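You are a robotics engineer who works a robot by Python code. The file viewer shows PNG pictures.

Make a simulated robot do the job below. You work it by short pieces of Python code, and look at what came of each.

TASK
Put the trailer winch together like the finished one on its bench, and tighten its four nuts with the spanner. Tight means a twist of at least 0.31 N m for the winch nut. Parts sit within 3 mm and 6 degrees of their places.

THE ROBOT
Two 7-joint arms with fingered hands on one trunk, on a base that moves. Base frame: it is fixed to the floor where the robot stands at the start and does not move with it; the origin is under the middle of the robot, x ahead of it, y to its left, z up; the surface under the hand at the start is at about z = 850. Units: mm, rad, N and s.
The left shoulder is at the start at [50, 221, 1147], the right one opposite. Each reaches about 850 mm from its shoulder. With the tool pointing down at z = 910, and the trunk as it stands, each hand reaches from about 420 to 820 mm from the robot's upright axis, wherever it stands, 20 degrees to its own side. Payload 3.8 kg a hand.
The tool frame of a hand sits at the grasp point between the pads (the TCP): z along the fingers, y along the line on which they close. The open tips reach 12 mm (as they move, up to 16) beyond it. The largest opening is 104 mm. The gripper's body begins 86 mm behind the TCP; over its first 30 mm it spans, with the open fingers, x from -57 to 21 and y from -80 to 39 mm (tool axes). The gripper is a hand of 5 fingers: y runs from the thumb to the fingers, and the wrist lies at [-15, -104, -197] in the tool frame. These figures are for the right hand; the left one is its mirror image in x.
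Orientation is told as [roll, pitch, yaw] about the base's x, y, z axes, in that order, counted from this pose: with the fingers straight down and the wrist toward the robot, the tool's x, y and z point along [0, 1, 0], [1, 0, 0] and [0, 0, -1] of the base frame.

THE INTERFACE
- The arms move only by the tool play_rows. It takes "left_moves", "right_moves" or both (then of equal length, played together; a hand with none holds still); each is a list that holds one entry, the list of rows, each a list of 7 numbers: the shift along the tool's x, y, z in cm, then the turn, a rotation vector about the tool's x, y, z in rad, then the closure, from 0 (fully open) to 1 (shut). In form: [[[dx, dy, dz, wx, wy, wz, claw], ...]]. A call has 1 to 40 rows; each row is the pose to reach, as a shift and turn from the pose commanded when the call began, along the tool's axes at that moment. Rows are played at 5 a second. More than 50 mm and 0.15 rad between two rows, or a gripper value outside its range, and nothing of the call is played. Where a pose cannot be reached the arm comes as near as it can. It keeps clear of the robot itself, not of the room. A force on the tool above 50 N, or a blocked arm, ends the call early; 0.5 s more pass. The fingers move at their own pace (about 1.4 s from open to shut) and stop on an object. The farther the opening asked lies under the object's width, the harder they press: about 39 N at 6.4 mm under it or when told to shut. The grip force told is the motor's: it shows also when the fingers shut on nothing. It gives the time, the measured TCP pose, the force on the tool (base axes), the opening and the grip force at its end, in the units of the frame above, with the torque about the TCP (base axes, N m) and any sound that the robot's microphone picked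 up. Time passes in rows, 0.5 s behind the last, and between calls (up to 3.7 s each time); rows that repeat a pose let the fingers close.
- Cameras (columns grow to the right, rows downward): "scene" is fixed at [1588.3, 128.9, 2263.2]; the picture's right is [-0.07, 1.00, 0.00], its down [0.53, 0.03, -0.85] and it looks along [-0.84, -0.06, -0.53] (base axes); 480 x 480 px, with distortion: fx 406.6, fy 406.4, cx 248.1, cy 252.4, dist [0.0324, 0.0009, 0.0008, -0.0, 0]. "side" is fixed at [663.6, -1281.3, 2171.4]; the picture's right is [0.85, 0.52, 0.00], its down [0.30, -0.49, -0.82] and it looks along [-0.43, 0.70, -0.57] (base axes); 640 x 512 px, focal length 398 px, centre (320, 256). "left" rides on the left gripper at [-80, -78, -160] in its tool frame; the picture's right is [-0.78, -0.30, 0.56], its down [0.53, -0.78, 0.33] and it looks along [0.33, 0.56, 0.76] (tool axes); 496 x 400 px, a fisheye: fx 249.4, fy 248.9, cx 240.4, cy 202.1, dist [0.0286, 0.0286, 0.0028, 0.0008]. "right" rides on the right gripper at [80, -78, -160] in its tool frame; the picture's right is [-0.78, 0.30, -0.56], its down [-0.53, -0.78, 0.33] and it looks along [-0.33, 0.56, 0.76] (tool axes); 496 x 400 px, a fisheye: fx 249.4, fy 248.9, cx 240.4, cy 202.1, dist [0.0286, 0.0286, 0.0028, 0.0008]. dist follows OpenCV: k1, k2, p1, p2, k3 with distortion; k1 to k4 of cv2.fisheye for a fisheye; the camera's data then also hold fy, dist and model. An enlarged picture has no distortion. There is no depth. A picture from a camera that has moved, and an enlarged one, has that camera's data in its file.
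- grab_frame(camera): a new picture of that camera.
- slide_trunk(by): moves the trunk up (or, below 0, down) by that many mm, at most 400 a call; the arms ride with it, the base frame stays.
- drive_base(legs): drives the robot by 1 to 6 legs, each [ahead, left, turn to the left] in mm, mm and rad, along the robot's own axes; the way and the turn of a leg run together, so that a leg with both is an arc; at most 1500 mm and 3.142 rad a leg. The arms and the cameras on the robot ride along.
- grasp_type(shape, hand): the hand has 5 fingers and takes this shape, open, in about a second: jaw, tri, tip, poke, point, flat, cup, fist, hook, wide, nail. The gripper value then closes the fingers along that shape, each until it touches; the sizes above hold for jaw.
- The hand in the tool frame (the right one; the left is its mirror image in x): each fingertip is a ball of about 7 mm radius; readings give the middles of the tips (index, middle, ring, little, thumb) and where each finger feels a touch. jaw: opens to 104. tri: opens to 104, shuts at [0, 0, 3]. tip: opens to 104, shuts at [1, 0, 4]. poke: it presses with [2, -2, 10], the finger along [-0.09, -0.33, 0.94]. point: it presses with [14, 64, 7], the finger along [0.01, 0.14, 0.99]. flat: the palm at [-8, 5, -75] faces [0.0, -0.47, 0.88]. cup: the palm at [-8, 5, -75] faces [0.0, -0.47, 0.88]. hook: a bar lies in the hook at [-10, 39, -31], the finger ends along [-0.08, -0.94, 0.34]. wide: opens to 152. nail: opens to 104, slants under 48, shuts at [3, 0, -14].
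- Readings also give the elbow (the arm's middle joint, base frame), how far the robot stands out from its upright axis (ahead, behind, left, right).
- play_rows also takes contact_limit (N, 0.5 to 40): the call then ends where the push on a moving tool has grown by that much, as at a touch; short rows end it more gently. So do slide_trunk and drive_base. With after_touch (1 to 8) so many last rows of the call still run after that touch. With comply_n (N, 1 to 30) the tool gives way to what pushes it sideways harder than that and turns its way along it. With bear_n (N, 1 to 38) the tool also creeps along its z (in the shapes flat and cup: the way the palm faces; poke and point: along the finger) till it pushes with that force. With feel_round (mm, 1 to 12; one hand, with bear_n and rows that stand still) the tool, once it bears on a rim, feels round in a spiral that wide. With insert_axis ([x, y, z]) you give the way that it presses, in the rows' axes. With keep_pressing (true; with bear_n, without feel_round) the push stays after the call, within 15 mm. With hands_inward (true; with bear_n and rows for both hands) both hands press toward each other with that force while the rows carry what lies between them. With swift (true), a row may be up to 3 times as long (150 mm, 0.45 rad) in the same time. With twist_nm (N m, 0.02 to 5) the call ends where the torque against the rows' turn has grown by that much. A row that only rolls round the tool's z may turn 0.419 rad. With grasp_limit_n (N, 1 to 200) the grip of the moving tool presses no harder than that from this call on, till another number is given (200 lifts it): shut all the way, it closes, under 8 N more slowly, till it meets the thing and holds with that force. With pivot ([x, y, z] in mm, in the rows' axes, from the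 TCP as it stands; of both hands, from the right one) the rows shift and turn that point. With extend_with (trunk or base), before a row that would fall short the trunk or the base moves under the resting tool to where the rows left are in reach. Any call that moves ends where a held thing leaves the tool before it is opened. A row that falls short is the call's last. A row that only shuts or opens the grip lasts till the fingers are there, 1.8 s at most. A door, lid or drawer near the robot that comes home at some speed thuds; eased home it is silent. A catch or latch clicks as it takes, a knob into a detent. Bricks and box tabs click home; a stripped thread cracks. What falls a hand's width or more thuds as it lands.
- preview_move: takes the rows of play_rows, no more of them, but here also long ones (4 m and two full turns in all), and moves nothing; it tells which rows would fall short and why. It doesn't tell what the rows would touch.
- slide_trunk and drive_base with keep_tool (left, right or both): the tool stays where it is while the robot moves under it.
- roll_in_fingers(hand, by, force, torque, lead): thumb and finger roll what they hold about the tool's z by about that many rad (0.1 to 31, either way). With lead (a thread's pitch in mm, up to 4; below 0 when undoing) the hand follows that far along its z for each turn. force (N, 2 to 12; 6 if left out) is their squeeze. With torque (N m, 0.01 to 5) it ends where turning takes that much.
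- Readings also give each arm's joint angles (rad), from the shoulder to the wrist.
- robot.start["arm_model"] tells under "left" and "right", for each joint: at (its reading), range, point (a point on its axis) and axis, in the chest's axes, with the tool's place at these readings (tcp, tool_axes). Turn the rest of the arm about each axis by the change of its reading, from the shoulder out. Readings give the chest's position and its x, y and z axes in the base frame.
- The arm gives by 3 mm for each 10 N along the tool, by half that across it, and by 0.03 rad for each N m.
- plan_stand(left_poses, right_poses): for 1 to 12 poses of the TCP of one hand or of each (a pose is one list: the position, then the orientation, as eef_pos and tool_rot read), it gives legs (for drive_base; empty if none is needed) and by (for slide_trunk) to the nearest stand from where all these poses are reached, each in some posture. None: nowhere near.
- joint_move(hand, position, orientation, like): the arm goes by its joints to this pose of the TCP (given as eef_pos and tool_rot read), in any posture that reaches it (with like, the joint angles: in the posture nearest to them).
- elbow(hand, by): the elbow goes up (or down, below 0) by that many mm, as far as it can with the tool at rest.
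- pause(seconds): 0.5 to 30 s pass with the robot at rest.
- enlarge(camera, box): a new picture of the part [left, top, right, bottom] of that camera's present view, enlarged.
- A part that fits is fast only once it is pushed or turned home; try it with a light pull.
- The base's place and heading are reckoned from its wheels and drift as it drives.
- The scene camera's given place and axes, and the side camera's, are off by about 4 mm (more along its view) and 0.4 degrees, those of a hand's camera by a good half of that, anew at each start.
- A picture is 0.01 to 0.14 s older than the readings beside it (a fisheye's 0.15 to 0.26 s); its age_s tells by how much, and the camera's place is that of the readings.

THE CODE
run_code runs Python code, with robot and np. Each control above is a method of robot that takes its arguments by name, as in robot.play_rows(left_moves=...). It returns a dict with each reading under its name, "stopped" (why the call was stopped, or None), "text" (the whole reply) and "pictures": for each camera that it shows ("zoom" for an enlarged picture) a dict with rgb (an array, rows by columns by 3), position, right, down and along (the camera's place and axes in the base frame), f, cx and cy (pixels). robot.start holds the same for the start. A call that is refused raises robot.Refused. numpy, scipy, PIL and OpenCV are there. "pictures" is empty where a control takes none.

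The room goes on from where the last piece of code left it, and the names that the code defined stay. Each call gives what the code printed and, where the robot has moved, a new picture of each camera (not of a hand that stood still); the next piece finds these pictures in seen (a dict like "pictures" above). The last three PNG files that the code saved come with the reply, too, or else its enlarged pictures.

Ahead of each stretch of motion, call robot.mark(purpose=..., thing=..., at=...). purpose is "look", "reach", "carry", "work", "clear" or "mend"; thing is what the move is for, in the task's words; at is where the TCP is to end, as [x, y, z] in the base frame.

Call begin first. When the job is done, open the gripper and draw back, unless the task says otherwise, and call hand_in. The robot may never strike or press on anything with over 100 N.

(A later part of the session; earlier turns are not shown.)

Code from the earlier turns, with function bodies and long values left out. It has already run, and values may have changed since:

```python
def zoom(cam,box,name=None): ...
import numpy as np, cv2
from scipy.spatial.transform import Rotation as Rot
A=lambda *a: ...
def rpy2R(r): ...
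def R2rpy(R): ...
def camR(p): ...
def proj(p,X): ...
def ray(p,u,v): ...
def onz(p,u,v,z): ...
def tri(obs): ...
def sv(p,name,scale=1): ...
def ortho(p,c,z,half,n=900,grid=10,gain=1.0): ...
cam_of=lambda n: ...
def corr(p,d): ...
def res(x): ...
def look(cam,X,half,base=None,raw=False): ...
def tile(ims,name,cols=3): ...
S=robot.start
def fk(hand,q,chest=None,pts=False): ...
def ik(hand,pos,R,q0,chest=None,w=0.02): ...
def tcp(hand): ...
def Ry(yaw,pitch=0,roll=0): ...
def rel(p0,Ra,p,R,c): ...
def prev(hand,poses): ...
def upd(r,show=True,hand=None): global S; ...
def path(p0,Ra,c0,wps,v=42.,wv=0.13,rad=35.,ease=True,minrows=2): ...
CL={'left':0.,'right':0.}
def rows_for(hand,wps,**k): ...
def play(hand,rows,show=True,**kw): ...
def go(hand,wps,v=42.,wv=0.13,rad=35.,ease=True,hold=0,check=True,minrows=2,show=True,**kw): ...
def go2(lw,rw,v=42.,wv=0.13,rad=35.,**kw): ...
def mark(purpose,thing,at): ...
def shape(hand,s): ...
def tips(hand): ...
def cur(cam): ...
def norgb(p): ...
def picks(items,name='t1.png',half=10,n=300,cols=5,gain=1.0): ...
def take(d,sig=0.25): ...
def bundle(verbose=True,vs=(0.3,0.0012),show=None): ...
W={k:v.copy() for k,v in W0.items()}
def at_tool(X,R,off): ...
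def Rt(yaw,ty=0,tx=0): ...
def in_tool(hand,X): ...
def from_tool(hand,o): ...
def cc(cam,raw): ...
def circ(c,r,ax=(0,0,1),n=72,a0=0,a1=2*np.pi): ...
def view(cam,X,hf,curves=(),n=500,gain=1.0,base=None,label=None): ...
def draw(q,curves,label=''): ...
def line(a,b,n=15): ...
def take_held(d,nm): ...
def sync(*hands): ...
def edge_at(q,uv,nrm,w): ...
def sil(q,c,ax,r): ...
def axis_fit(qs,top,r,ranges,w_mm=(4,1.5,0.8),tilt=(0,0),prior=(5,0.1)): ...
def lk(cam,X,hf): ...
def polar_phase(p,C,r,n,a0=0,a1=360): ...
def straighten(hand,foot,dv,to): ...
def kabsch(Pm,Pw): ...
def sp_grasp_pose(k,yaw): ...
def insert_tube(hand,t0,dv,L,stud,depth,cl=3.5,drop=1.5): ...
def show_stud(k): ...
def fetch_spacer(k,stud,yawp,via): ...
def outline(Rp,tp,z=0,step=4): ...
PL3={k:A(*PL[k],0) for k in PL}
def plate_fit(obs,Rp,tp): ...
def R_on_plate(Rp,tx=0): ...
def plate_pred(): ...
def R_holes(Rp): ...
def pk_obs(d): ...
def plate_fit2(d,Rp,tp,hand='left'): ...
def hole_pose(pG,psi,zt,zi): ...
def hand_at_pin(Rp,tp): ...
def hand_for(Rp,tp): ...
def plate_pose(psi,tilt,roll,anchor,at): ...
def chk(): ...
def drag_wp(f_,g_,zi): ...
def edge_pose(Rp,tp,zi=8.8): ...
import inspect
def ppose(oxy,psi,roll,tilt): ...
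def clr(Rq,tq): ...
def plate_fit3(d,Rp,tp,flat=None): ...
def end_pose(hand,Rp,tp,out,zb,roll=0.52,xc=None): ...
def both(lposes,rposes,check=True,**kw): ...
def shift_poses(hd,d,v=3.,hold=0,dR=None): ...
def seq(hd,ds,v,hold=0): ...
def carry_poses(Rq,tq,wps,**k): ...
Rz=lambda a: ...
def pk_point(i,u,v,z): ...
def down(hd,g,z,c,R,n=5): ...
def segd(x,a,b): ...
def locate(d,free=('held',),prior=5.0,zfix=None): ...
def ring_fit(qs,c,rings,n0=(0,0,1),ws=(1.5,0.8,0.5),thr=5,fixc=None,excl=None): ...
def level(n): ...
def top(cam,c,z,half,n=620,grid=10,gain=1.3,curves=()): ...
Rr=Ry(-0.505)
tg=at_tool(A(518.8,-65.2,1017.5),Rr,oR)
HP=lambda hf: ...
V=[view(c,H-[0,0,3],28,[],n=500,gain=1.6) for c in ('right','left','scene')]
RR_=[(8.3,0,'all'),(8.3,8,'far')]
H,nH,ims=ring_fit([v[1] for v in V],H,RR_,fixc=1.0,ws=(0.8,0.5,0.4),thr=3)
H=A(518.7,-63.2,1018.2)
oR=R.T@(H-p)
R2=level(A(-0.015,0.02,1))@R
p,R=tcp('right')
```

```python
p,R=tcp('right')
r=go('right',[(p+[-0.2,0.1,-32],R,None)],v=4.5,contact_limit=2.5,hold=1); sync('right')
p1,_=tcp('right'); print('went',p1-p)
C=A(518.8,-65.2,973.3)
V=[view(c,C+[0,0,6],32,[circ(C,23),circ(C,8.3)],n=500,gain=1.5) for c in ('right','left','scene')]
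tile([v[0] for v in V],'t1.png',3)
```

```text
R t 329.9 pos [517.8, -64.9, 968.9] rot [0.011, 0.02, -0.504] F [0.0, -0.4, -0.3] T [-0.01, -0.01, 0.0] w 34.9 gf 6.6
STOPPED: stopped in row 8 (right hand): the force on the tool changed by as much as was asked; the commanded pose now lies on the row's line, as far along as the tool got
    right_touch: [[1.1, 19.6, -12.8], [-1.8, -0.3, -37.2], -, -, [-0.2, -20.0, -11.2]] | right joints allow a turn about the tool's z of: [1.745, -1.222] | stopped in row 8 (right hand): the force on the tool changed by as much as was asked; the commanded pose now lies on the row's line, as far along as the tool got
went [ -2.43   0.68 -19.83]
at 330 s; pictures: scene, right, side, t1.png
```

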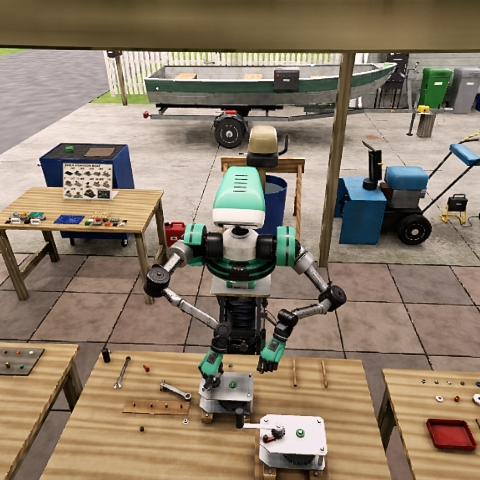

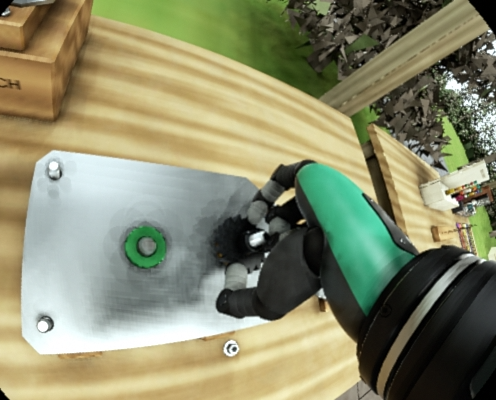

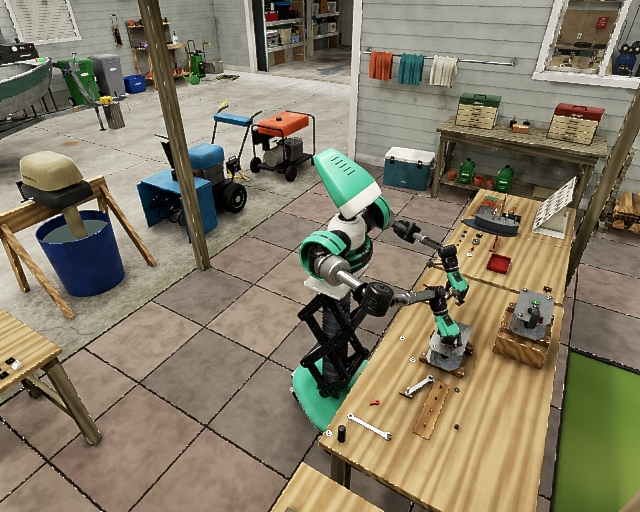

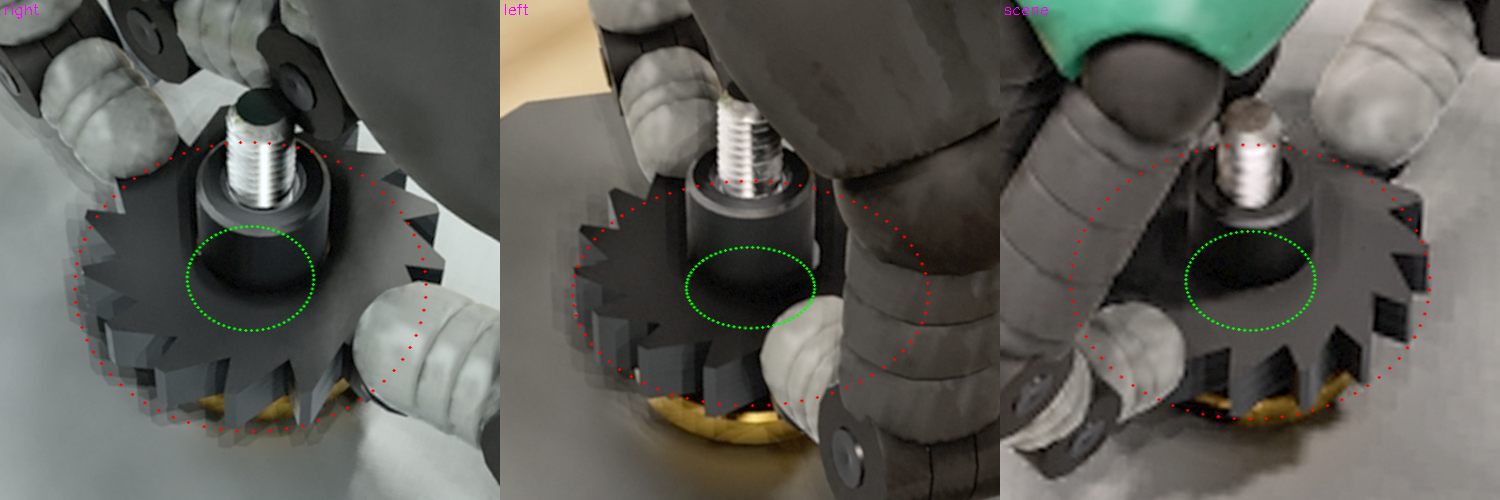

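```python
p,R=tcp('right')
PW=A(366,-387.6,861.7); PP=Rz(0.01)@PL3['pP']+A(518.2,5.4,961.3); print(PP)
def relchain(p,R,poses):
    """rows with unwrapped yaw for long previews"""
    return [rel(p,R,a,b,0.7) for a,b in poses]
for y0,y1 in [(-0.3,-2.52),(-0.5,-2.72),(-3.88,0.19),(-3.6,0.47)]:
    poses=[(p+[0,0,45],R)]
    for t in np.linspace(0,1,9)[1:]: poses.append((A(518,-66,1015)*(1-t)+t*A(366,-387,900),Ry(-0.5+(y0+0.5)*t)))
    poses+=[(A(366,-387,843),Ry(y0)),(A(366,-387,900),Ry(y0))]
    for t in np.linspace(0,1,9)[1:]: poses.append((A(366,-387,900)*(1-t)+t*A(550,-105,1000),Ry(y0+(y1-y0)*t)))
    poses+=[(A(550,-105,955),Ry(y1))]
    try: print(y0,y1,robot.preview_move(right_moves=[relchain(p,R,poses)])['text'].split('\n')[0][:260])
    except Exception as e: print(y0,y1,e)
for y0 in (-0.3,-3.6,-3.88):
    q=A(S['right_joint angles'])
    for t in np.linspace(0,1,12): q,e,er,m=ik('right',A(518,-66,1015)*(1-t)+t*A(366,-387,850),Ry(-0.5+(y0+0.5)*t),q)
    print(y0,q,round(e,1),m.min().round(2),fk('right',q,pts=True)[2][[3,5]].round())
```

```text
[ 549.71 -104.99  981.9 ]
-0.3 -2.52 right hand would fall short: row 10, 19, 20 (row 10: joint 5 at its end (1 is at the shoulder); short by 18.0 mm and 0.0 rad; the last pose is in reach with the trunk moved by -100.0 mm; with extend_with the robot looks for a place from which the rows are in r
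-0.5 -2.72 right hand would fall short: row 19, 20 (row 19: joint 6 at its end (1 is at the shoulder); short by 33.0 mm and 0.209 rad; the last pose is in reach with the trunk moved by -150.0 mm; with extend_with the robot looks for a place from which the rows are in rea
-3.88 0.19 right hand would fall short: row 9, 10, 11, 12 (row 9: joint 7 at its end (1 is at the shoulder); short by 17.0 mm and 2.042 rad; another posture of the arm reaches the last pose; with extend_with the robot looks for a place from which the rows are in reach)
-3.6 0.47 every row is in reach
-0.3 [-0.51  1.06 -0.01  2.03 -2.8   0.86 -2.15] 0.0 0.06 [[ -31. -475. 1155.]
 [ 262. -371. 1047.]]
-3.6 [ 1.22  0.98 -1.78  1.17 -1.18  1.55  0.55] 0.0 0.46 [[ 187. -448. 1220.]
 [ 466. -420. 1047.]]
-3.88 [ 1.15  1.04 -1.68  1.17 -1.1   1.49  0.73] 0.0 0.52 [[ 171. -458. 1217.]
 [ 453. -446. 1047.]]
at 330 s; pictures: scene, side
```

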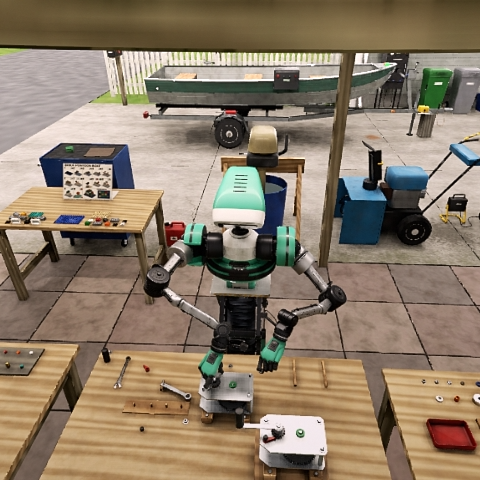

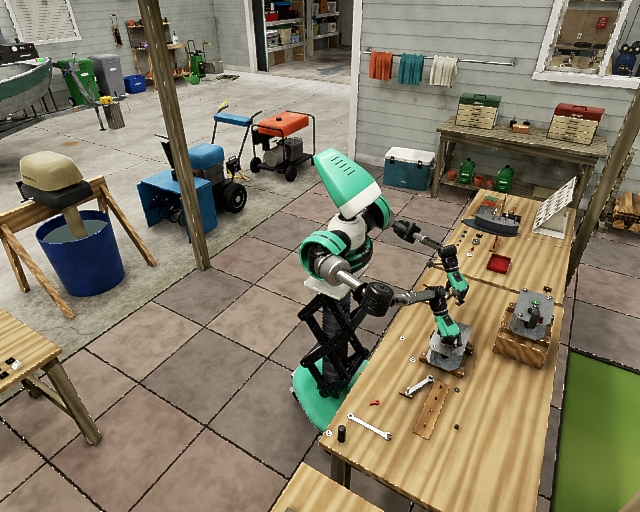

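```python
def unwrap(v,prev):
    a=np.linalg.norm(v)
    if a<1e-6: return v
    c=[v*(1+2*np.pi*k/a) for k in (-1,0,1)]
    return min(c,key=lambda u:np.linalg.norm(u-prev))
def path(p0,Ra,c0,wps,v=42.,wv=0.13,rad=35.,ease=True,minrows=2):
    P=[A(p0)]+[A(w[0]) for w in wps]; Rs=[Ra]+[w[1] for w in wps]; C=[c0]+[w[2] for w in wps]
    rv=[np.zeros(3)]
    for R in Rs[1:]: rv.append(unwrap(Rot.from_matrix(Ra.T@R).as_rotvec(),rv[-1]))
    K=np.array([np.r_[p,r,c] for p,r,c in zip(P,rv,C)])
    def d(a,b): return max(np.linalg.norm(b[:3]-a[:3])/v,np.linalg.norm(b[3:6]-a[3:6])/wv,1e-6)
    pts=[K[0]]
    for i in range(1,len(K)-1):
        la=np.linalg.norm(K[i,:3]-K[i-1,:3]); lb=np.linalg.norm(K[i+1,:3]-K[i,:3])
        r_=rad[i-1] if hasattr(rad,'__len__') else rad
        fa=min(0.5,r_/max(la,1e-6)); fb=min(0.5,r_/max(lb,1e-6))
        a=K[i]+(K[i-1]-K[i])*fa; b=K[i]+(K[i+1]-K[i])*fb
        for t in np.linspace(0,1,12): pts.append((1-t)**2*a+2*t*(1-t)*K[i]+t*t*b)
    pts.append(K[-1]); pts=np.array(pts)
    s=np.r_[0,np.cumsum([d(pts[i],pts[i+1]) for i in range(len(pts)-1)])]
    L=s[-1]
    n=max(minrows,int(np.ceil(L+(2.0 if ease else 0))))
    if ease:
        sp=np.minimum(1,np.minimum((np.arange(n)+1)/2.5,(n-np.arange(n)-0.3)/2.6))
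        while sp.sum()<L:
            n+=1; sp=np.minimum(1,np.minimum((np.arange(n)+1)/2.5,(n-np.arange(n)-0.3)/2.6))
    else: sp=np.ones(n)
    ss=np.cumsum(sp)/sp.sum()*L
    Q=np.stack([np.interp(ss,s,pts[:,k]) for k in range(7)],1)
    return [(q[:3],Ra@Rot.from_rotvec(q[3:6]).as_matrix(),float(np.clip(q[6],0,1))) for q in Q]
def to_rows(hand,poses):
    p0,Ra=tcp(hand); rows=[]; prev=np.zeros(3)
    for q in poses:
        r=rel(p0,Ra,*q); prev=unwrap(A(r[3:6]),prev); r[3:6]=[float(v) for v in prev]; rows.append(r)
    return rows
def rows_for(hand,wps,**k):
    p0,Ra=tcp(hand); c=CL[hand]; Wp=[]; R=Ra
    for w in wps:
        R=R if len(w)<2 or w[1] is None else w[1]; c=c if len(w)<3 or w[2] is None else w[2]; Wp.append((w[0],R,c))
    return to_rows(hand,path(p0,Ra,CL[hand],Wp,**k))
def run(hand,poses,**kw):
    rows=to_rows(hand,poses); assert len(rows)<=40,len(rows)
    t=robot.preview_move(**{hand+'_moves':[rows]})['text']
    if 'every row is in reach' not in t: raise RuntimeError(t)
    return play(hand,rows,**kw)
open('geo.py','a').write('\n'+''.join(inspect.getsource(f) for f in (unwrap,path,to_rows,rows_for,run)))
p,R=tcp('right'); c=1-48/104; cP=1-29/104
mark('clear','ratchet wheel',p+[0,0,45])
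ps=[(p+[0,0,1.5],R,c),(p+[0,0,4],R,c)]+[(p+[0,0,z],R,c) for z in (12,26,40,46)]
r=run('right',ps); sync('right')
V=[view(c_,C+[0,0,2],32,[circ(C,23),circ(C,8.3),A([C+23*A(np.cos(a),np.sin(a),0) for a in np.radians(4.8+22.5*np.arange(16))])],n=500,gain=1.5) for c_ in ('right','left','scene')]
tile([v[0] for v in V],'t1.png',3)
```

```text
R t 331.6 pos [517.9, -65.1, 1014.2] rot [0.01, 0.019, -0.505] F [-0.3, 0.3, -0.4] T [-0.01, -0.02, 0.0] w 49.0 gf 0.0
    right joints allow a turn about the tool's z of: [1.745, -1.222]
at 332 s; pictures: scene, right, side, t1.png
```

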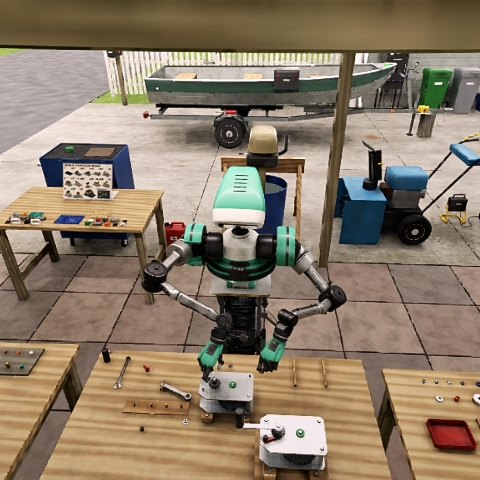

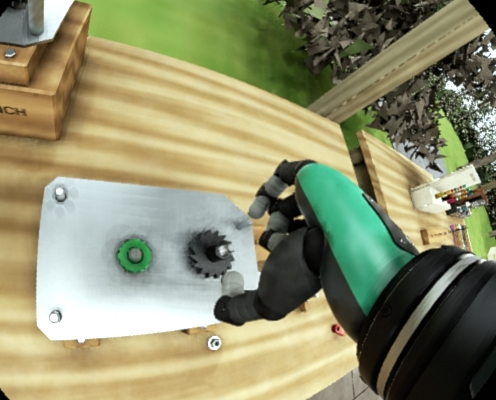

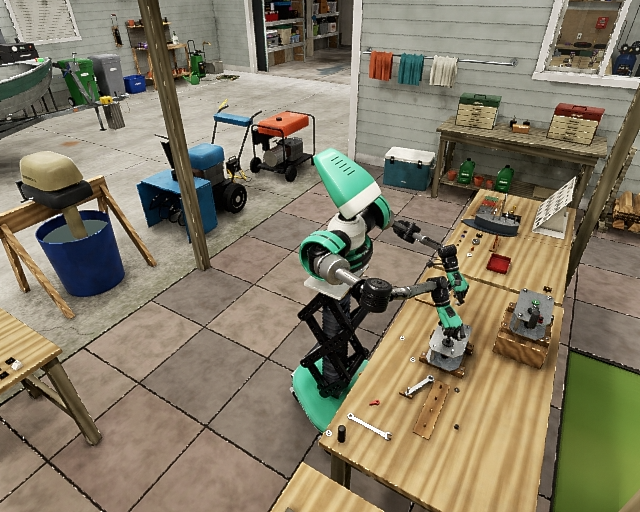

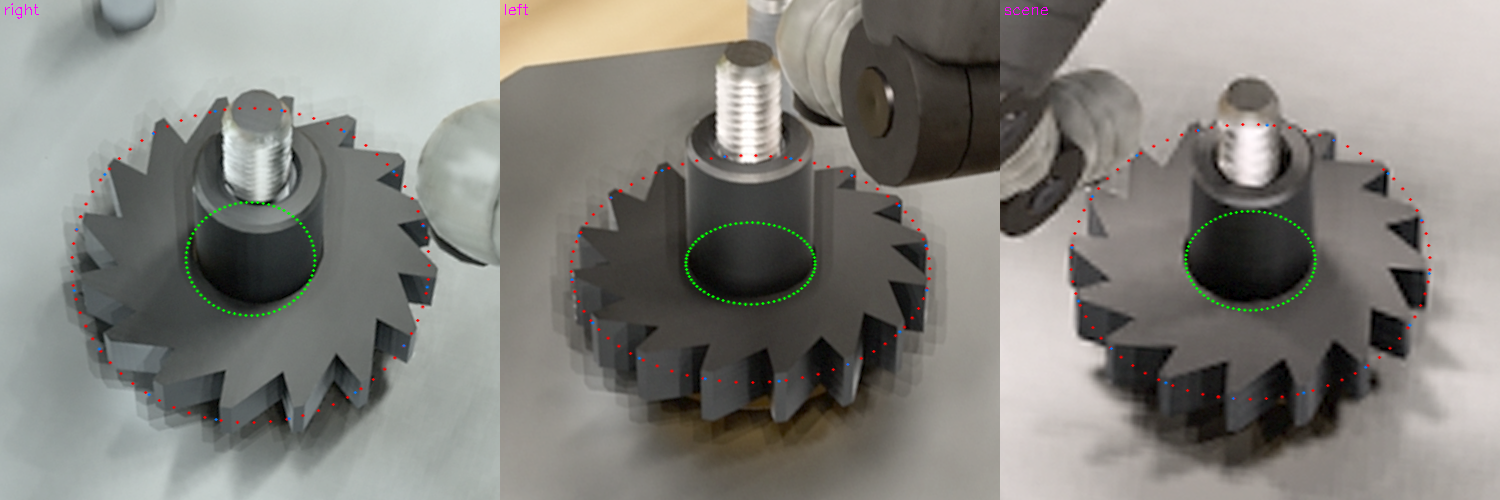

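```python
p,R=tcp('right'); Rw=Ry(-3.7); g=at_tool(PW,Rw,[2.2,-0.4,0]); g[2]=866
mark('reach','pawl',[g[0],g[1],843])
r=go('right',[(A(490,-140,1012),Ry(-1.2),cP),(A(420,-280,975),Ry(-2.4),cP),(g+[0,0,45],Ry(-3.5),cP),(g,Rw,cP)],v=36,wv=0.145,rad=[40,40,20],hold=1); sync('right')
T=tips('right'); print(S['right_fingertips'],T[[0,4]])
ims=[top('right',PW+[-6,-8,0],862,30,curves=[circ(PW,9),T[[0,4]]],n=500),view('side',PW,35,[circ(PW,9),T],n=500,gain=1.3)[0],view('scene',PW,35,[circ(PW,9),T],n=500,gain=1.3)[0]]
tp_=lambda C:A([C+23*A(np.cos(a),np.sin(a),0) for a in np.radians(4.8+22.5*np.arange(16))])
for C_ in (W['pin']-[0,0,31.5],W['Fpin']-[0,0,31.5]):
    ims.append(view('scene',C_,32,[tp_(C_),A([C_+[0,0,31.5]])],n=500,gain=1.7)[0])
ims.append(view('side',W['pin']-[0,0,31.5],32,[tp_(W['pin']-[0,0,31.5]),A([W['pin']])],n=500,gain=1.7)[0])
tile(ims,'t1.png',3)
```

```text
R t 337.1 pos [367.3, -386.4, 865.6] rot [0.002, -0.007, 2.588] F [-0.3, 0.9, -0.6] T [0.0, -0.04, 0.01] w 30.0 gf 0.0
    right joints allow a turn about the tool's z of: [1.92, -3.84]
[[1.4, 21.9, -14.9], [-9.0, -4.1, -46.8], [-24.5, -7.6, -54.6], [-36.8, -7.8, -61.7], [1.6, -23.0, -15.5]] [[ 348.01 -375.81  881.2 ]
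 [ 386.08 -399.63  881.55]]
at 337 s; pictures: scene, right, side, t1.png
```

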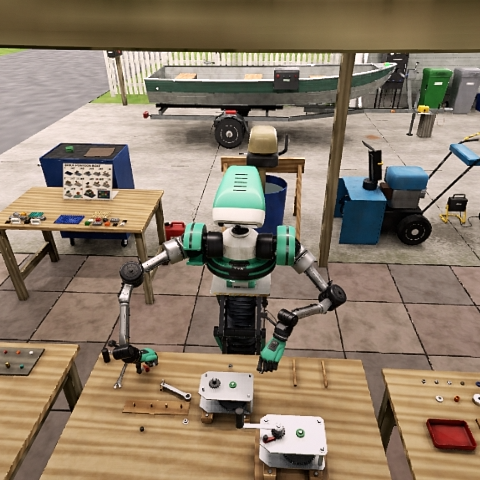

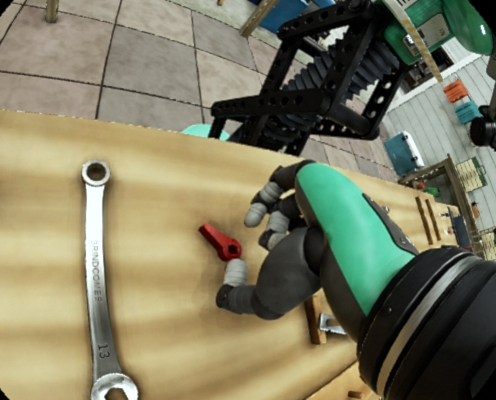

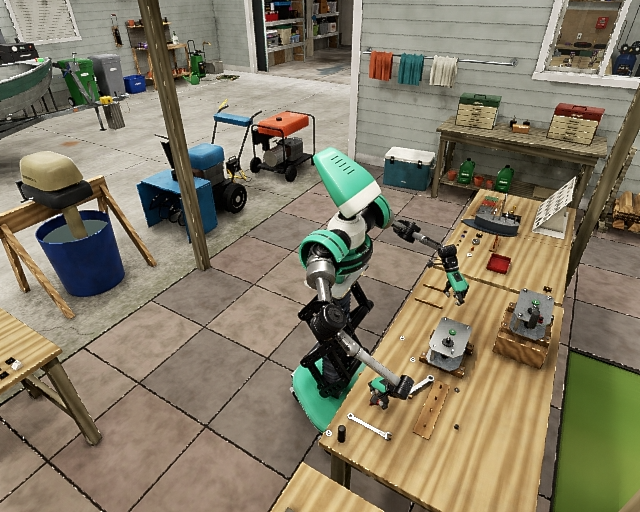

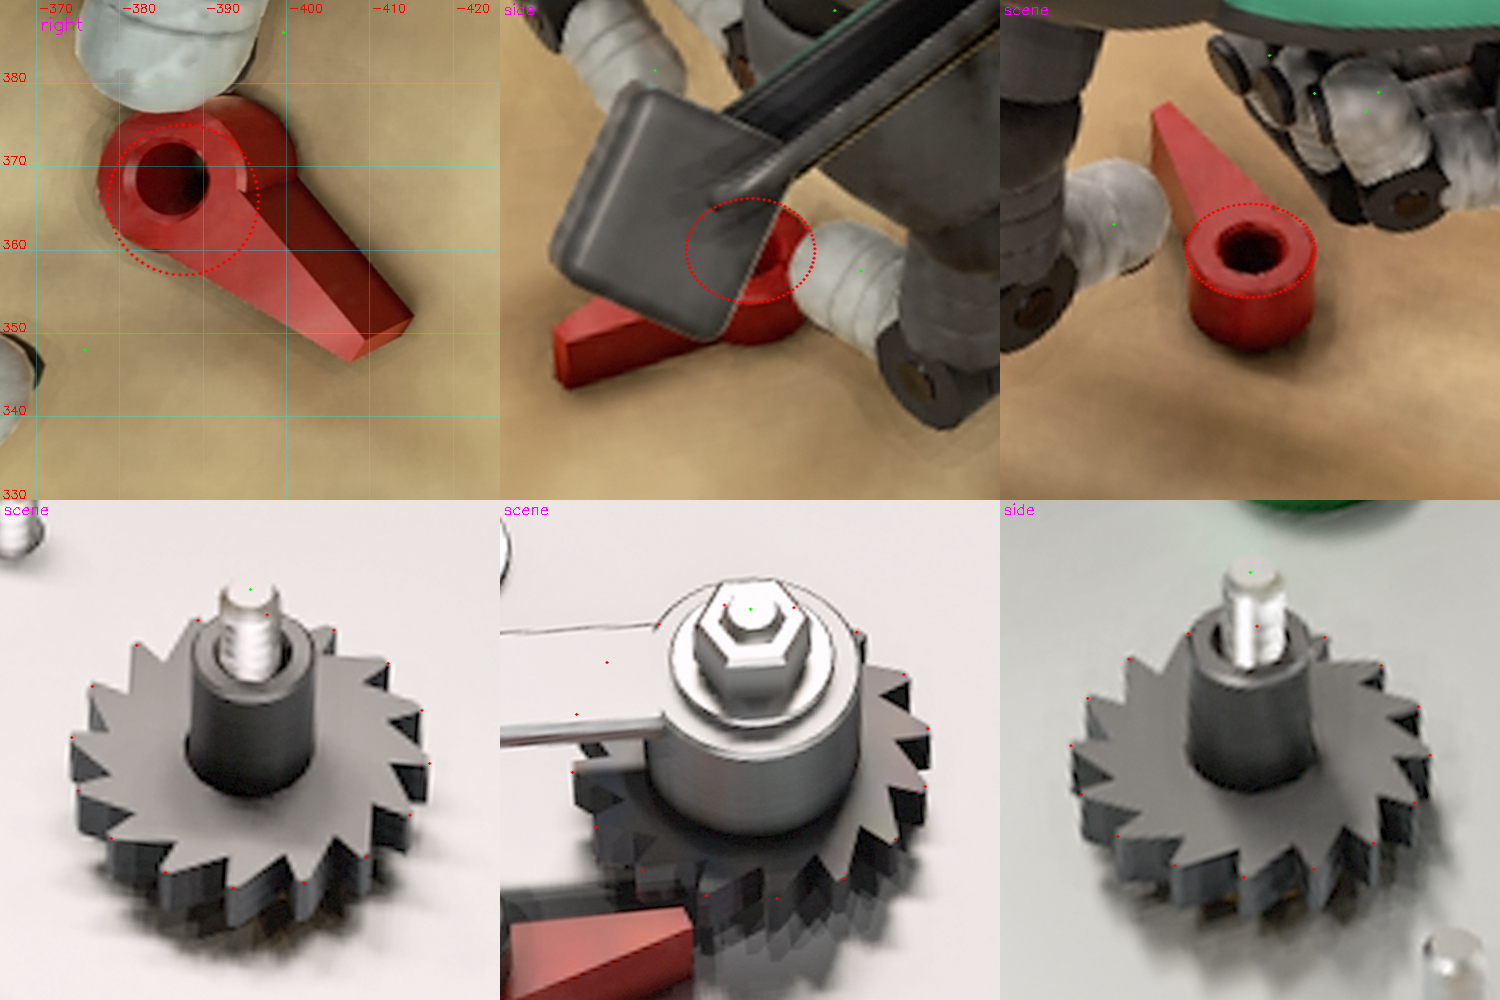

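```python
p,R=tcp('right'); H=A(368.6,-386.2,862)
r=go('right',[(p+[1.8,2.0,-7],R,None),(p+[1.8,2.0,-23.3],R,None)],v=5,rad=2,contact_limit=3); sync('right'); print(tips('right')[[0,4]])
c=1-8/104
r=play('right',[[0,0,0,0,0,0,c]]*4,grasp_limit_n=7); sync('right'); print(S['right_fingertips'],tips('right')[[0,4]])
T=tips('right')
ims=[top('right',H+[-6,-8,0],862,30,curves=[circ(H,9),T[[0,4]]],n=500),view('right',H,30,[circ(H,9),T],n=500,gain=1.3)[0],view('scene',H,30,[circ(PW,9),T],n=500,gain=1.3)[0]]
tile(ims,'t1.png',3)
```

```text
R t 339.0 pos [369.9, -383.4, 842.8] rot [0.004, -0.005, 2.589] F [-1.4, 0.4, 0.5] T [0.0, 0.03, -0.01] w 30.0 gf 0.1
    right_touch: [[6.0, 17.3, -7.2], -, -, -, -] | right joints allow a turn about the tool's z of: [1.92, -3.142]
[[ 350.88 -373.64  858.25]
 [ 388.96 -397.42  858.64]]
R t 340.3 pos [369.9, -383.3, 842.6] rot [0.004, -0.005, 2.589] F [0.6, 0.1, 0.0] T [0.01, -0.02, -0.01] w 17.4 gf 3.6
    left_mean force: [-0.04, 0.15, 0.21] | right_mean force: [-0.24, 0.1, 0.42] | right_touch: [[3.7, 8.8, -13.0], -, -, -, [3.7, -8.9, -15.9]] | right joints allow a turn about the tool's z of: [1.92, -3.142]
[[3.4, 14.3, -14.1], [-9.4, -4.2, -50.9], [-25.4, -7.0, -59.2], [-36.2, -8.2, -64.3], [1.9, -16.2, -16.4]] [[ 356.3  -379.18  857.18]
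 [ 383.05 -393.94  859.33]]
at 340 s; pictures: scene, right, side, t1.png
```

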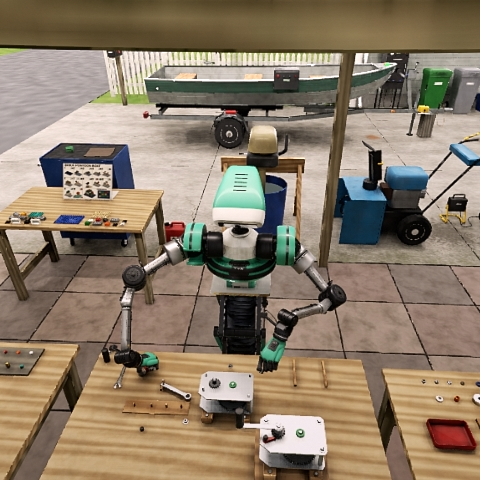

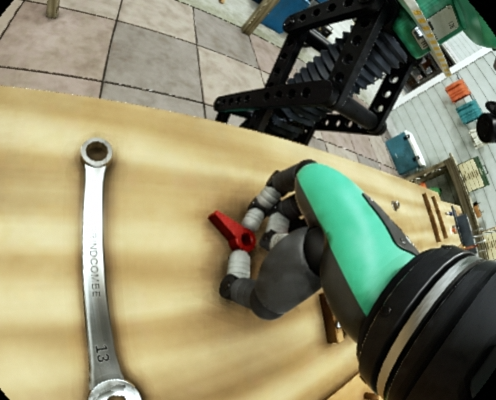

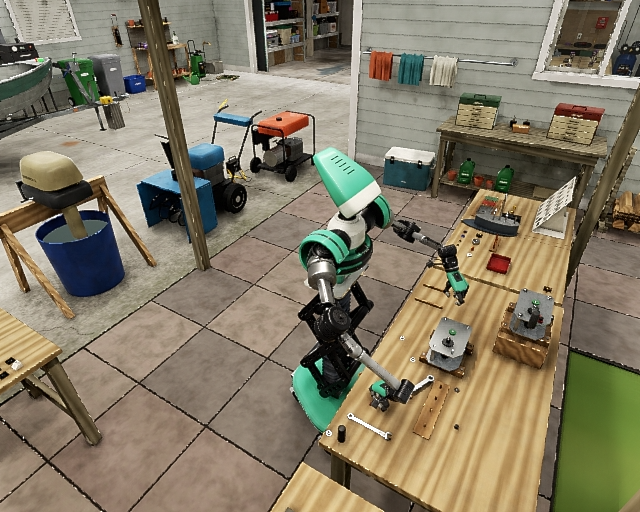

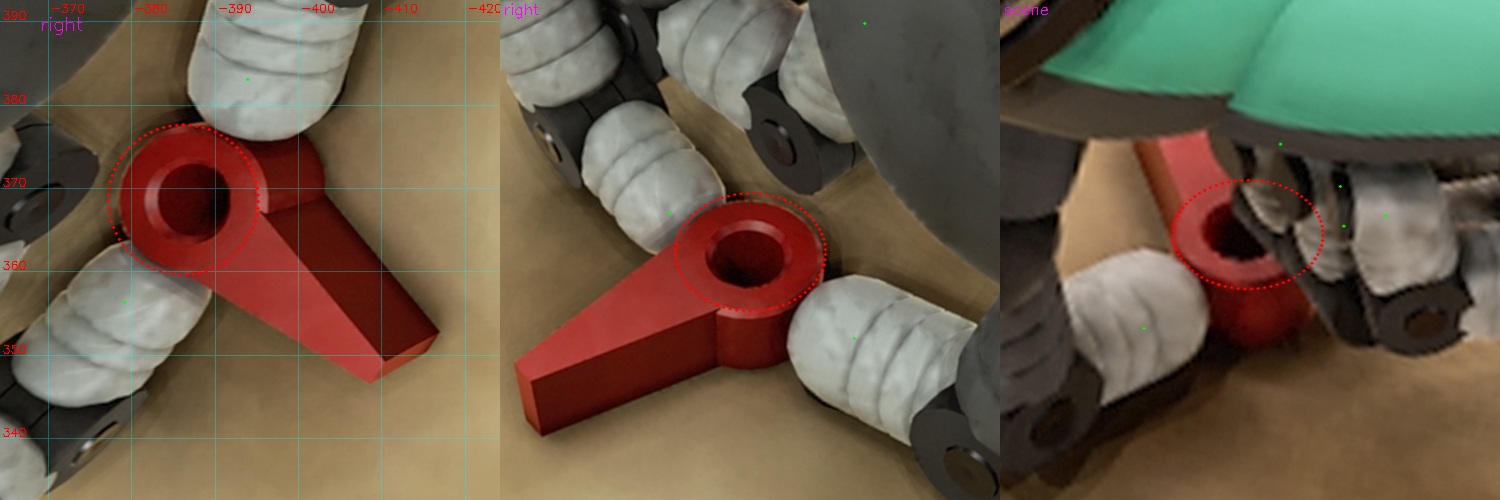

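```python
raw=cur('right')
ims=[top('right',A(312,-492,0),856,22,n=450,grid=5),top('right',A(370,-494,0),855,40,n=450),top('right',A(430,-496,0),855,40,n=450),
view('side',A(307,-492,855),22,[],n=450,gain=1.2)[0],view('scene',A(307,-492,855),22,[],n=450,gain=1.2)[0],view('side',A(470,-497,853),26,[],n=450,gain=1.2)[0],top('scene',A(470,-497,0),855,26,n=450,grid=5),view('side',A(390,-495,853),110,[],n=450,gain=1.2)[0]]
tile(ims,'t2.png',4)
p,R=tcp('right'); oP=R.T@(A(368.7,-387.3,862)-p); print(oP)
Rw=Ry(0.38); tg=at_tool(A(549.7,-105,981.9+12+3.5),Rw,oP)
mark('carry','pawl',tg-[0,0,24])
ps=[(p,R,CL['right'])]+path(p,R,CL['right'],[(p+[0,0,40],Ry(-3.62),CL['right']),(A(420,-310,975),Ry(-2.4),CL['right']),(A(500,-215,1005),Ry(-1.0),CL['right']),(tg+[-2,-22,18],Ry(0.2),CL['right']),(tg,Rw,CL['right'])],v=24,wv=0.145,rad=[20,40,40,14])
ps+=[ps[-1]]; print(len(ps))
r=run('right',ps); sync('right')
p,R=tcp('right'); W['held']=p+R@oP; W['ppin']=PP.copy()
picks([('right','held',14),('left','held',14),('scene','held',14),('side','held',14),('right','pin',8),('right','axle',10),('right','sNR',8),('left','pin',8),('left','sNR',8),('scene','pin',8)],gain=1.4)
```

```text
[  3.81  -0.49 -18.98]
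33
R t 347.3 pos [551.3, -107.4, 979.8] rot [0.004, -0.005, 0.376] F [0.2, -0.5, 0.0] T [0.0, -0.01, 0.04] w 14.0 gf 3.6
    right_touch: [[4.4, 9.5, -14.3], -, -, -, [3.7, -9.6, -15.0]] | right joints allow a turn about the tool's z of: [2.443, -0.175]
at 347 s; pictures: scene, right, side, t2.png, t1.png
```

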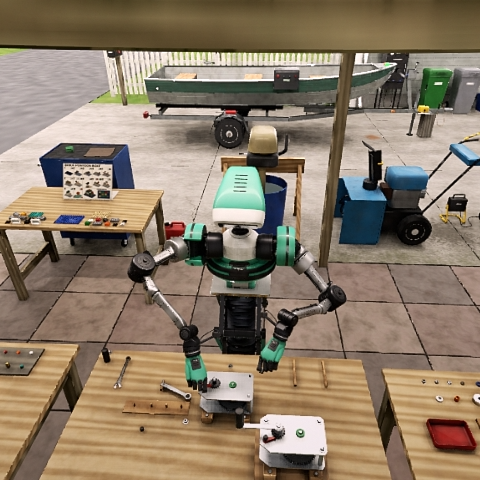

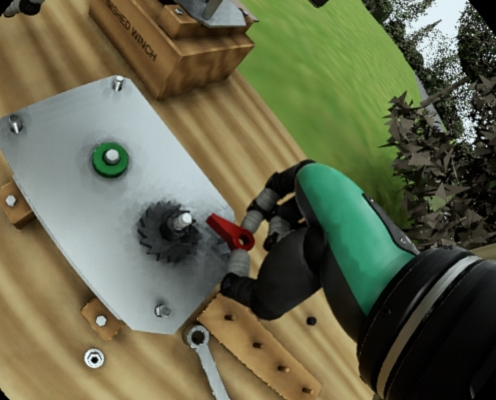

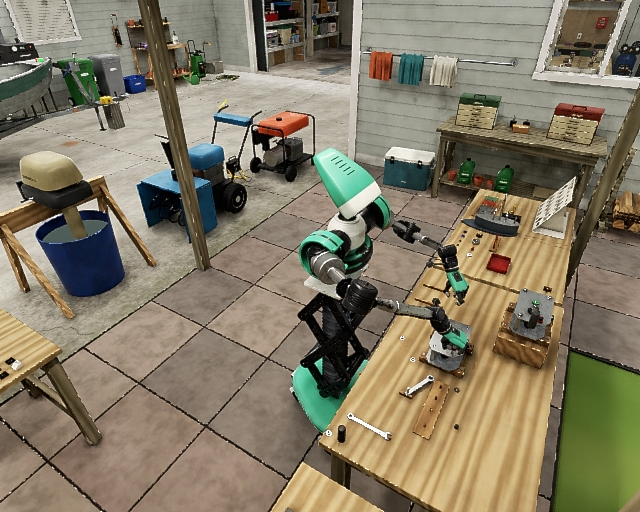

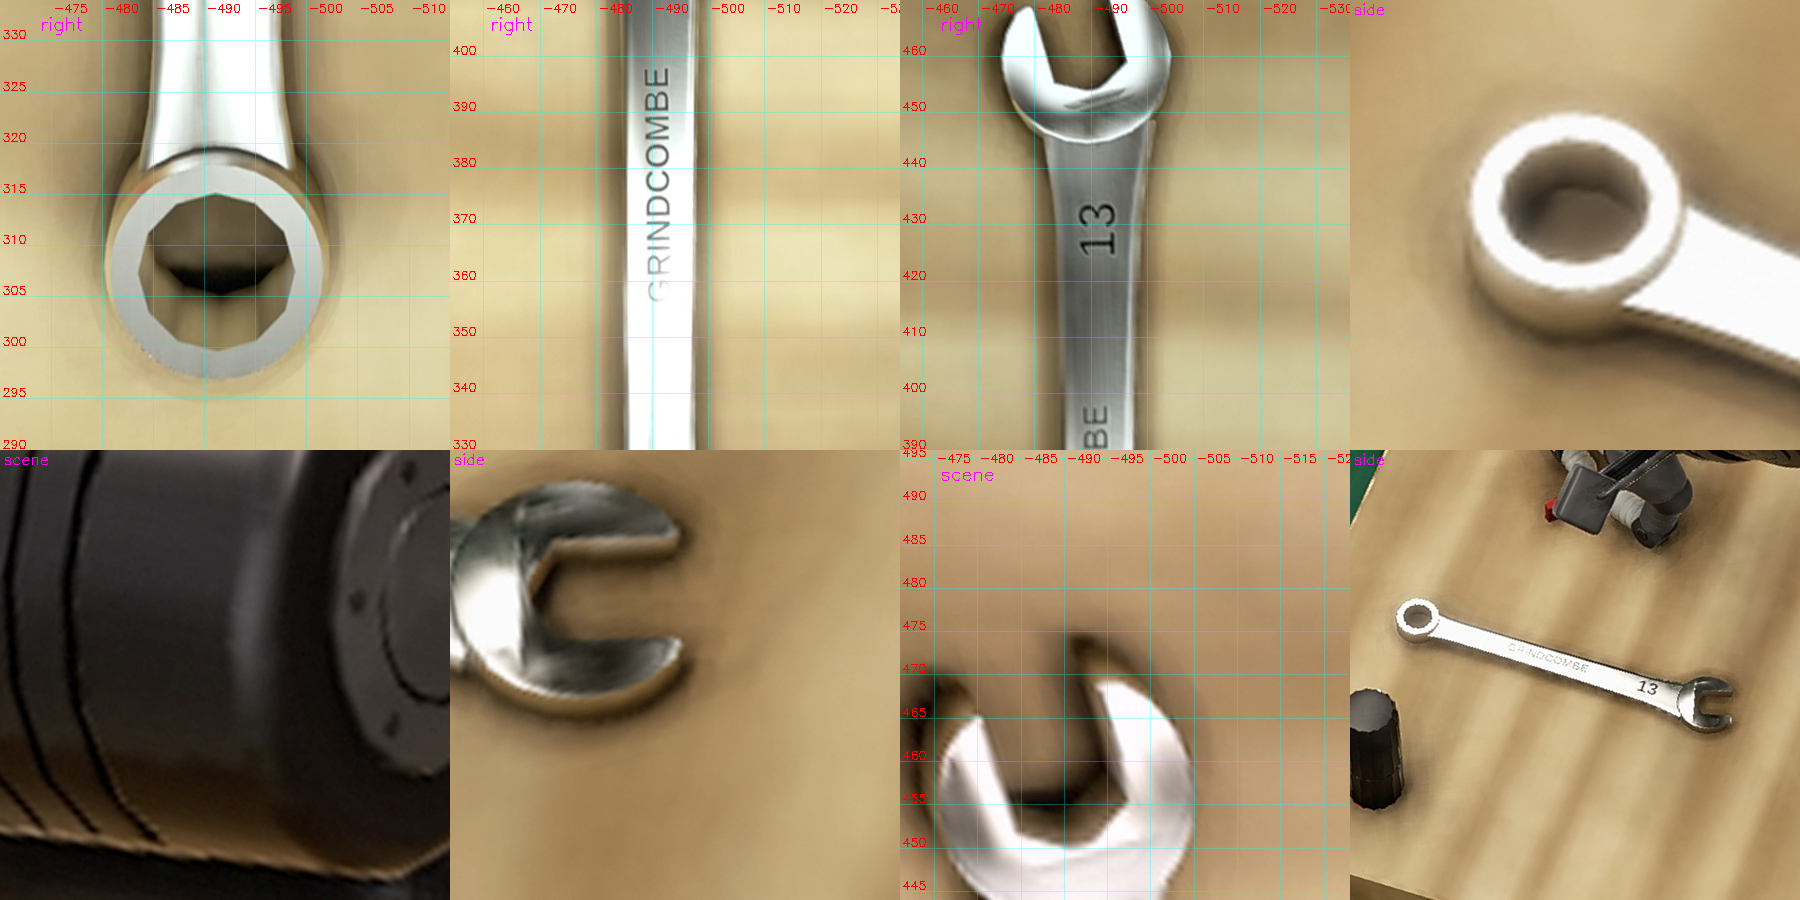

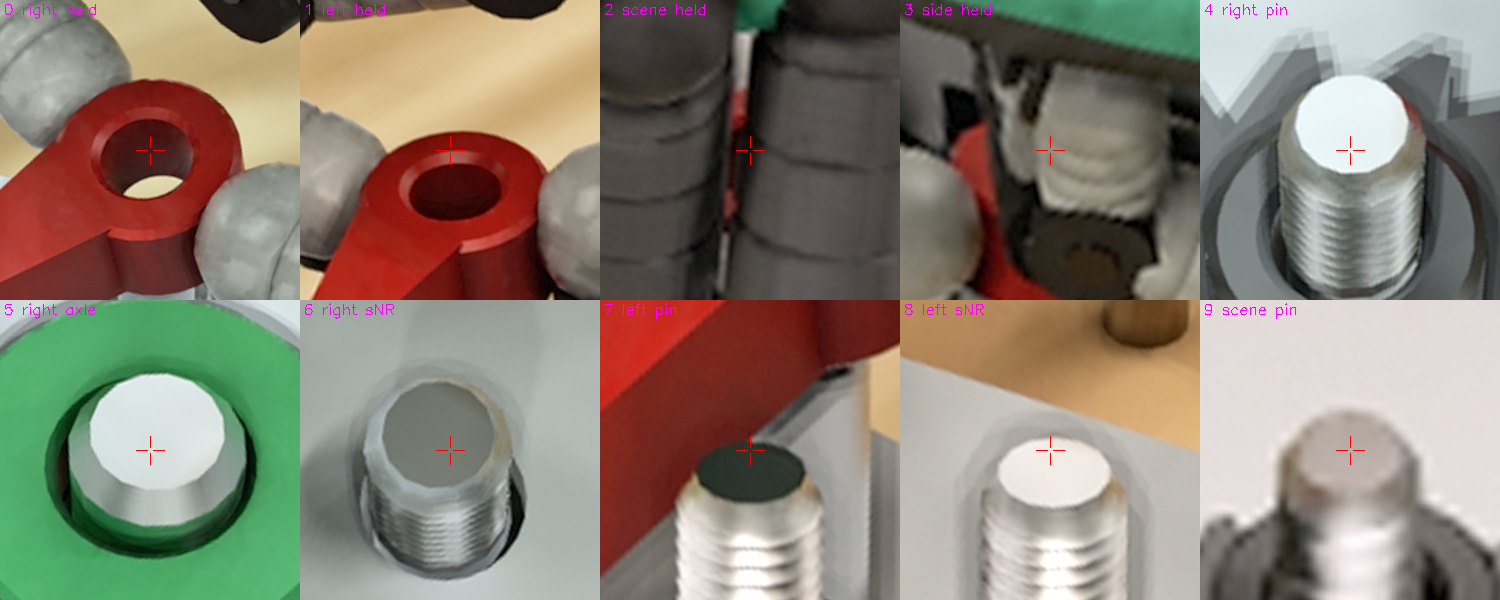

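```python
locate({0:(146,155),1:(455,185),4:(1351,124),5:(157,431),6:(439,435),7:(751,472),8:(1054,471)},zfix=0.7)
H=W['held']
V=[view(c,H-[0,0,10],24,[],n=560,gain=1.6) for c in ('right','left')]
PR=[(9,0.6,'far'),(4.3,0.8,'far'),(5.1,0,'near'),(9,12,'near')]
H,nH,ims=ring_fit([v[1] for v in V],H,PR,n0=(0,0.08),fixc=0.7,ws=(1.0,0.6,0.4),thr=3)
for im,v in zip(ims,V):
    for u in proj(v[1],np.vstack([circ(PP,3,n=20),circ(PP-[0,0,20.6],4,n=30)])): cv2.circle(im,(int(u[0]),int(u[1])),1,(0,255,0),-1)
ims.append(top('right',H+[0,15,0],H[2]-1,30,n=560,gain=1.5))
tile(ims,'t1.png',3); print('bottom',H-12*nH,PP)
```

```text
left view [-0.23 -0.01 -0.18] [-3.29  1.86  0.13]
right view [-1.14  0.55  0.81] [1.61 0.88 0.97]
res(sigma) [0.2 0.3 0.4 0.2 0.2 0.2 0.1]
held [ 548.33 -103.9   997.95] moved [-1.22  0.72 -1.38]
centre [ 548.92 -104.03  997.61] axis [-0.006, 0.157, 0.988] median res 0.08
bottom [ 548.99 -105.91  985.76] [ 549.71 -104.99  981.9 ]
at 347 s; pictures: t1.png
```

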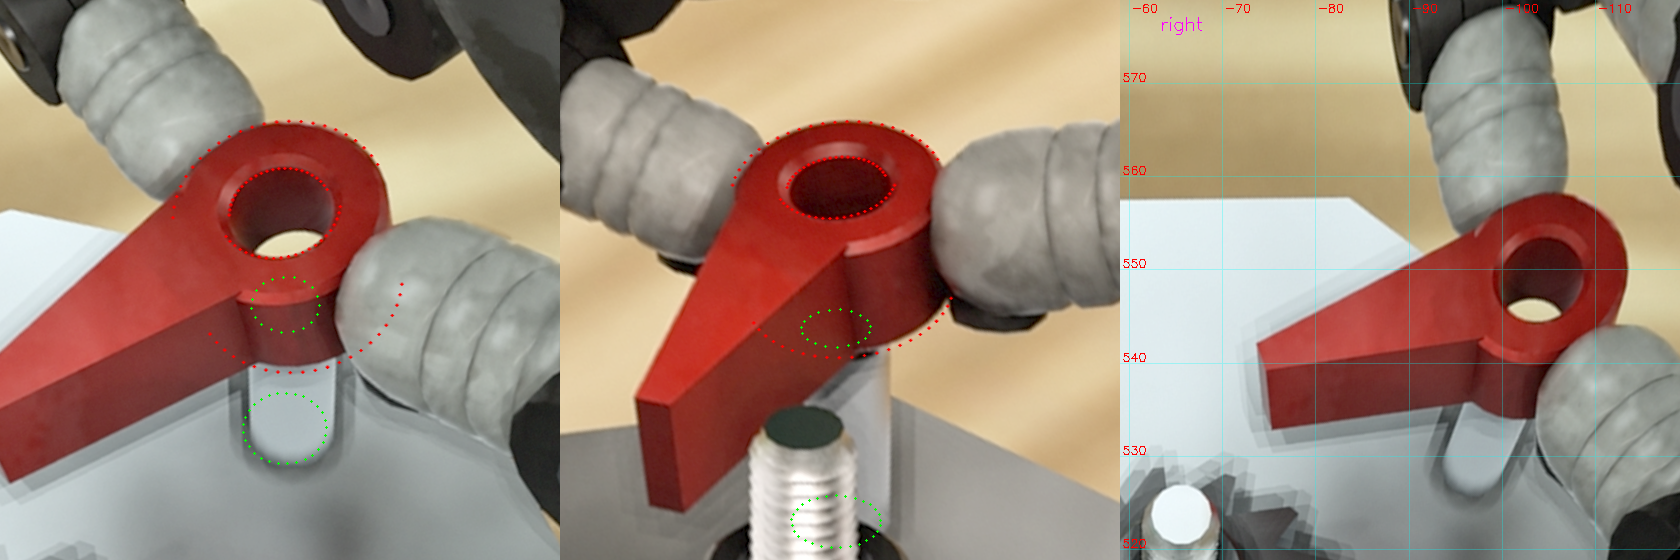

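```python
PP=A(549.4,-105.5,981.9)
p,R=tcp('right'); oP=R.T@(H-p); R2=Rz(0.01)@level(nH)@R
r=go('right',[(at_tool(PP+[0,0,14.5],R2,oP),R2,None),(at_tool(PP+[0,0,-10.5],R2,oP),R2,None)],v=4,wv=0.07,rad=0.8,hold=1,contact_limit=2.5); sync('right')
p1,R1=tcp('right'); print('top now',p1+R1@oP)
C=PP-[0,0,8.6]
V=[view(c,C+[0,6,0],28,[circ(C,8.5),circ(PP,3)],n=500,gain=1.5) for c in ('right','left','scene')]
tile([v[0] for v in V],'t1.png',3)
```

```text
R t 349.9 pos [551.9, -107.3, 952.8] rot [0.151, -0.055, 0.38] F [0.8, -0.9, 0.6] T [-0.02, 0.01, -0.01] w 14.5 gf 3.0
    right_touch: [[4.1, 9.0, -13.9], -, -, -, [2.2, -10.8, -13.4]] | right joints allow a turn about the tool's z of: [2.443, 0.0]
top now [ 549.09 -106.27  970.03]
at 350 s; pictures: scene, right, side, t1.png
```

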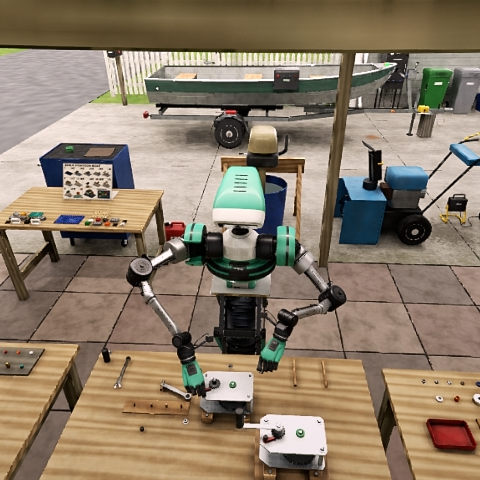

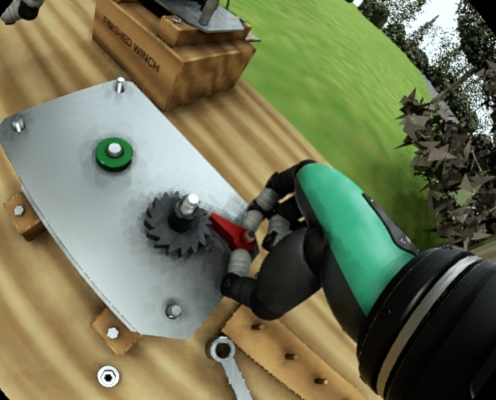

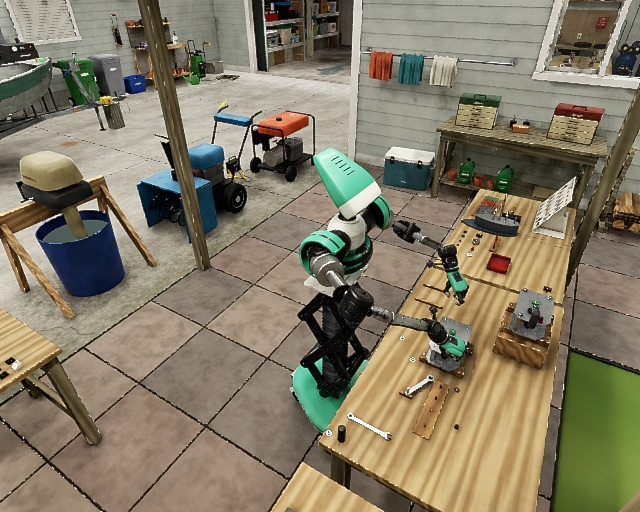

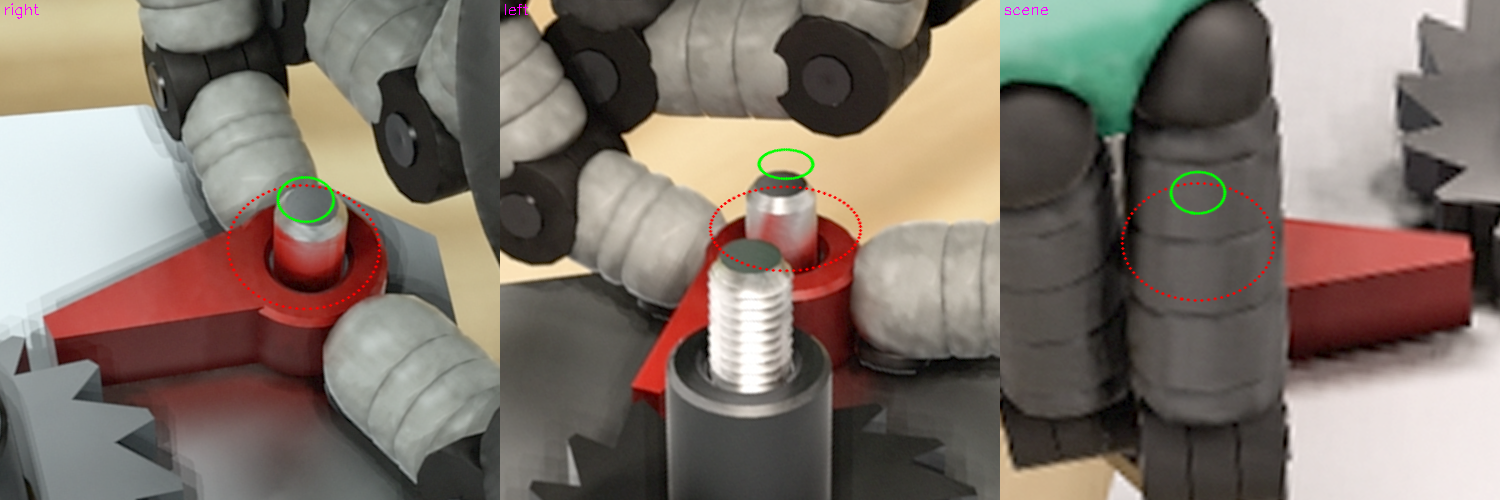

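```python
off=W['Fpin']-W['pin']; print(off)
c0=A(540,-85,973.5)
ims=[top('scene',c0,973.5,32,n=560,grid=5,gain=1.5,curves=[circ(PP,9),circ(W['pin'],23)]),top('scene',c0+off,973.5+off[2],32,n=560,grid=5,gain=1.5,curves=[circ(PP+off,9),circ(W['Fpin'],23)]),top('right',c0,973.5,32,n=560,grid=5,gain=1.5,curves=[circ(PP,9),circ(W['pin'],23)])]
ims+=[view(c,W['cap']-[0,0,4],16,[A([W['cap']])],n=560,gain=2.2)[0] for c in ('scene','side')]+[view('side',W['Fcap']-[0,0,6],16,[A([W['Fcap']])],n=560,gain=2.2)[0]]
tile(ims,'t1.png',3)
```

```text
[257.62 242.78  99.31]
at 350 s; pictures: t1.png
```

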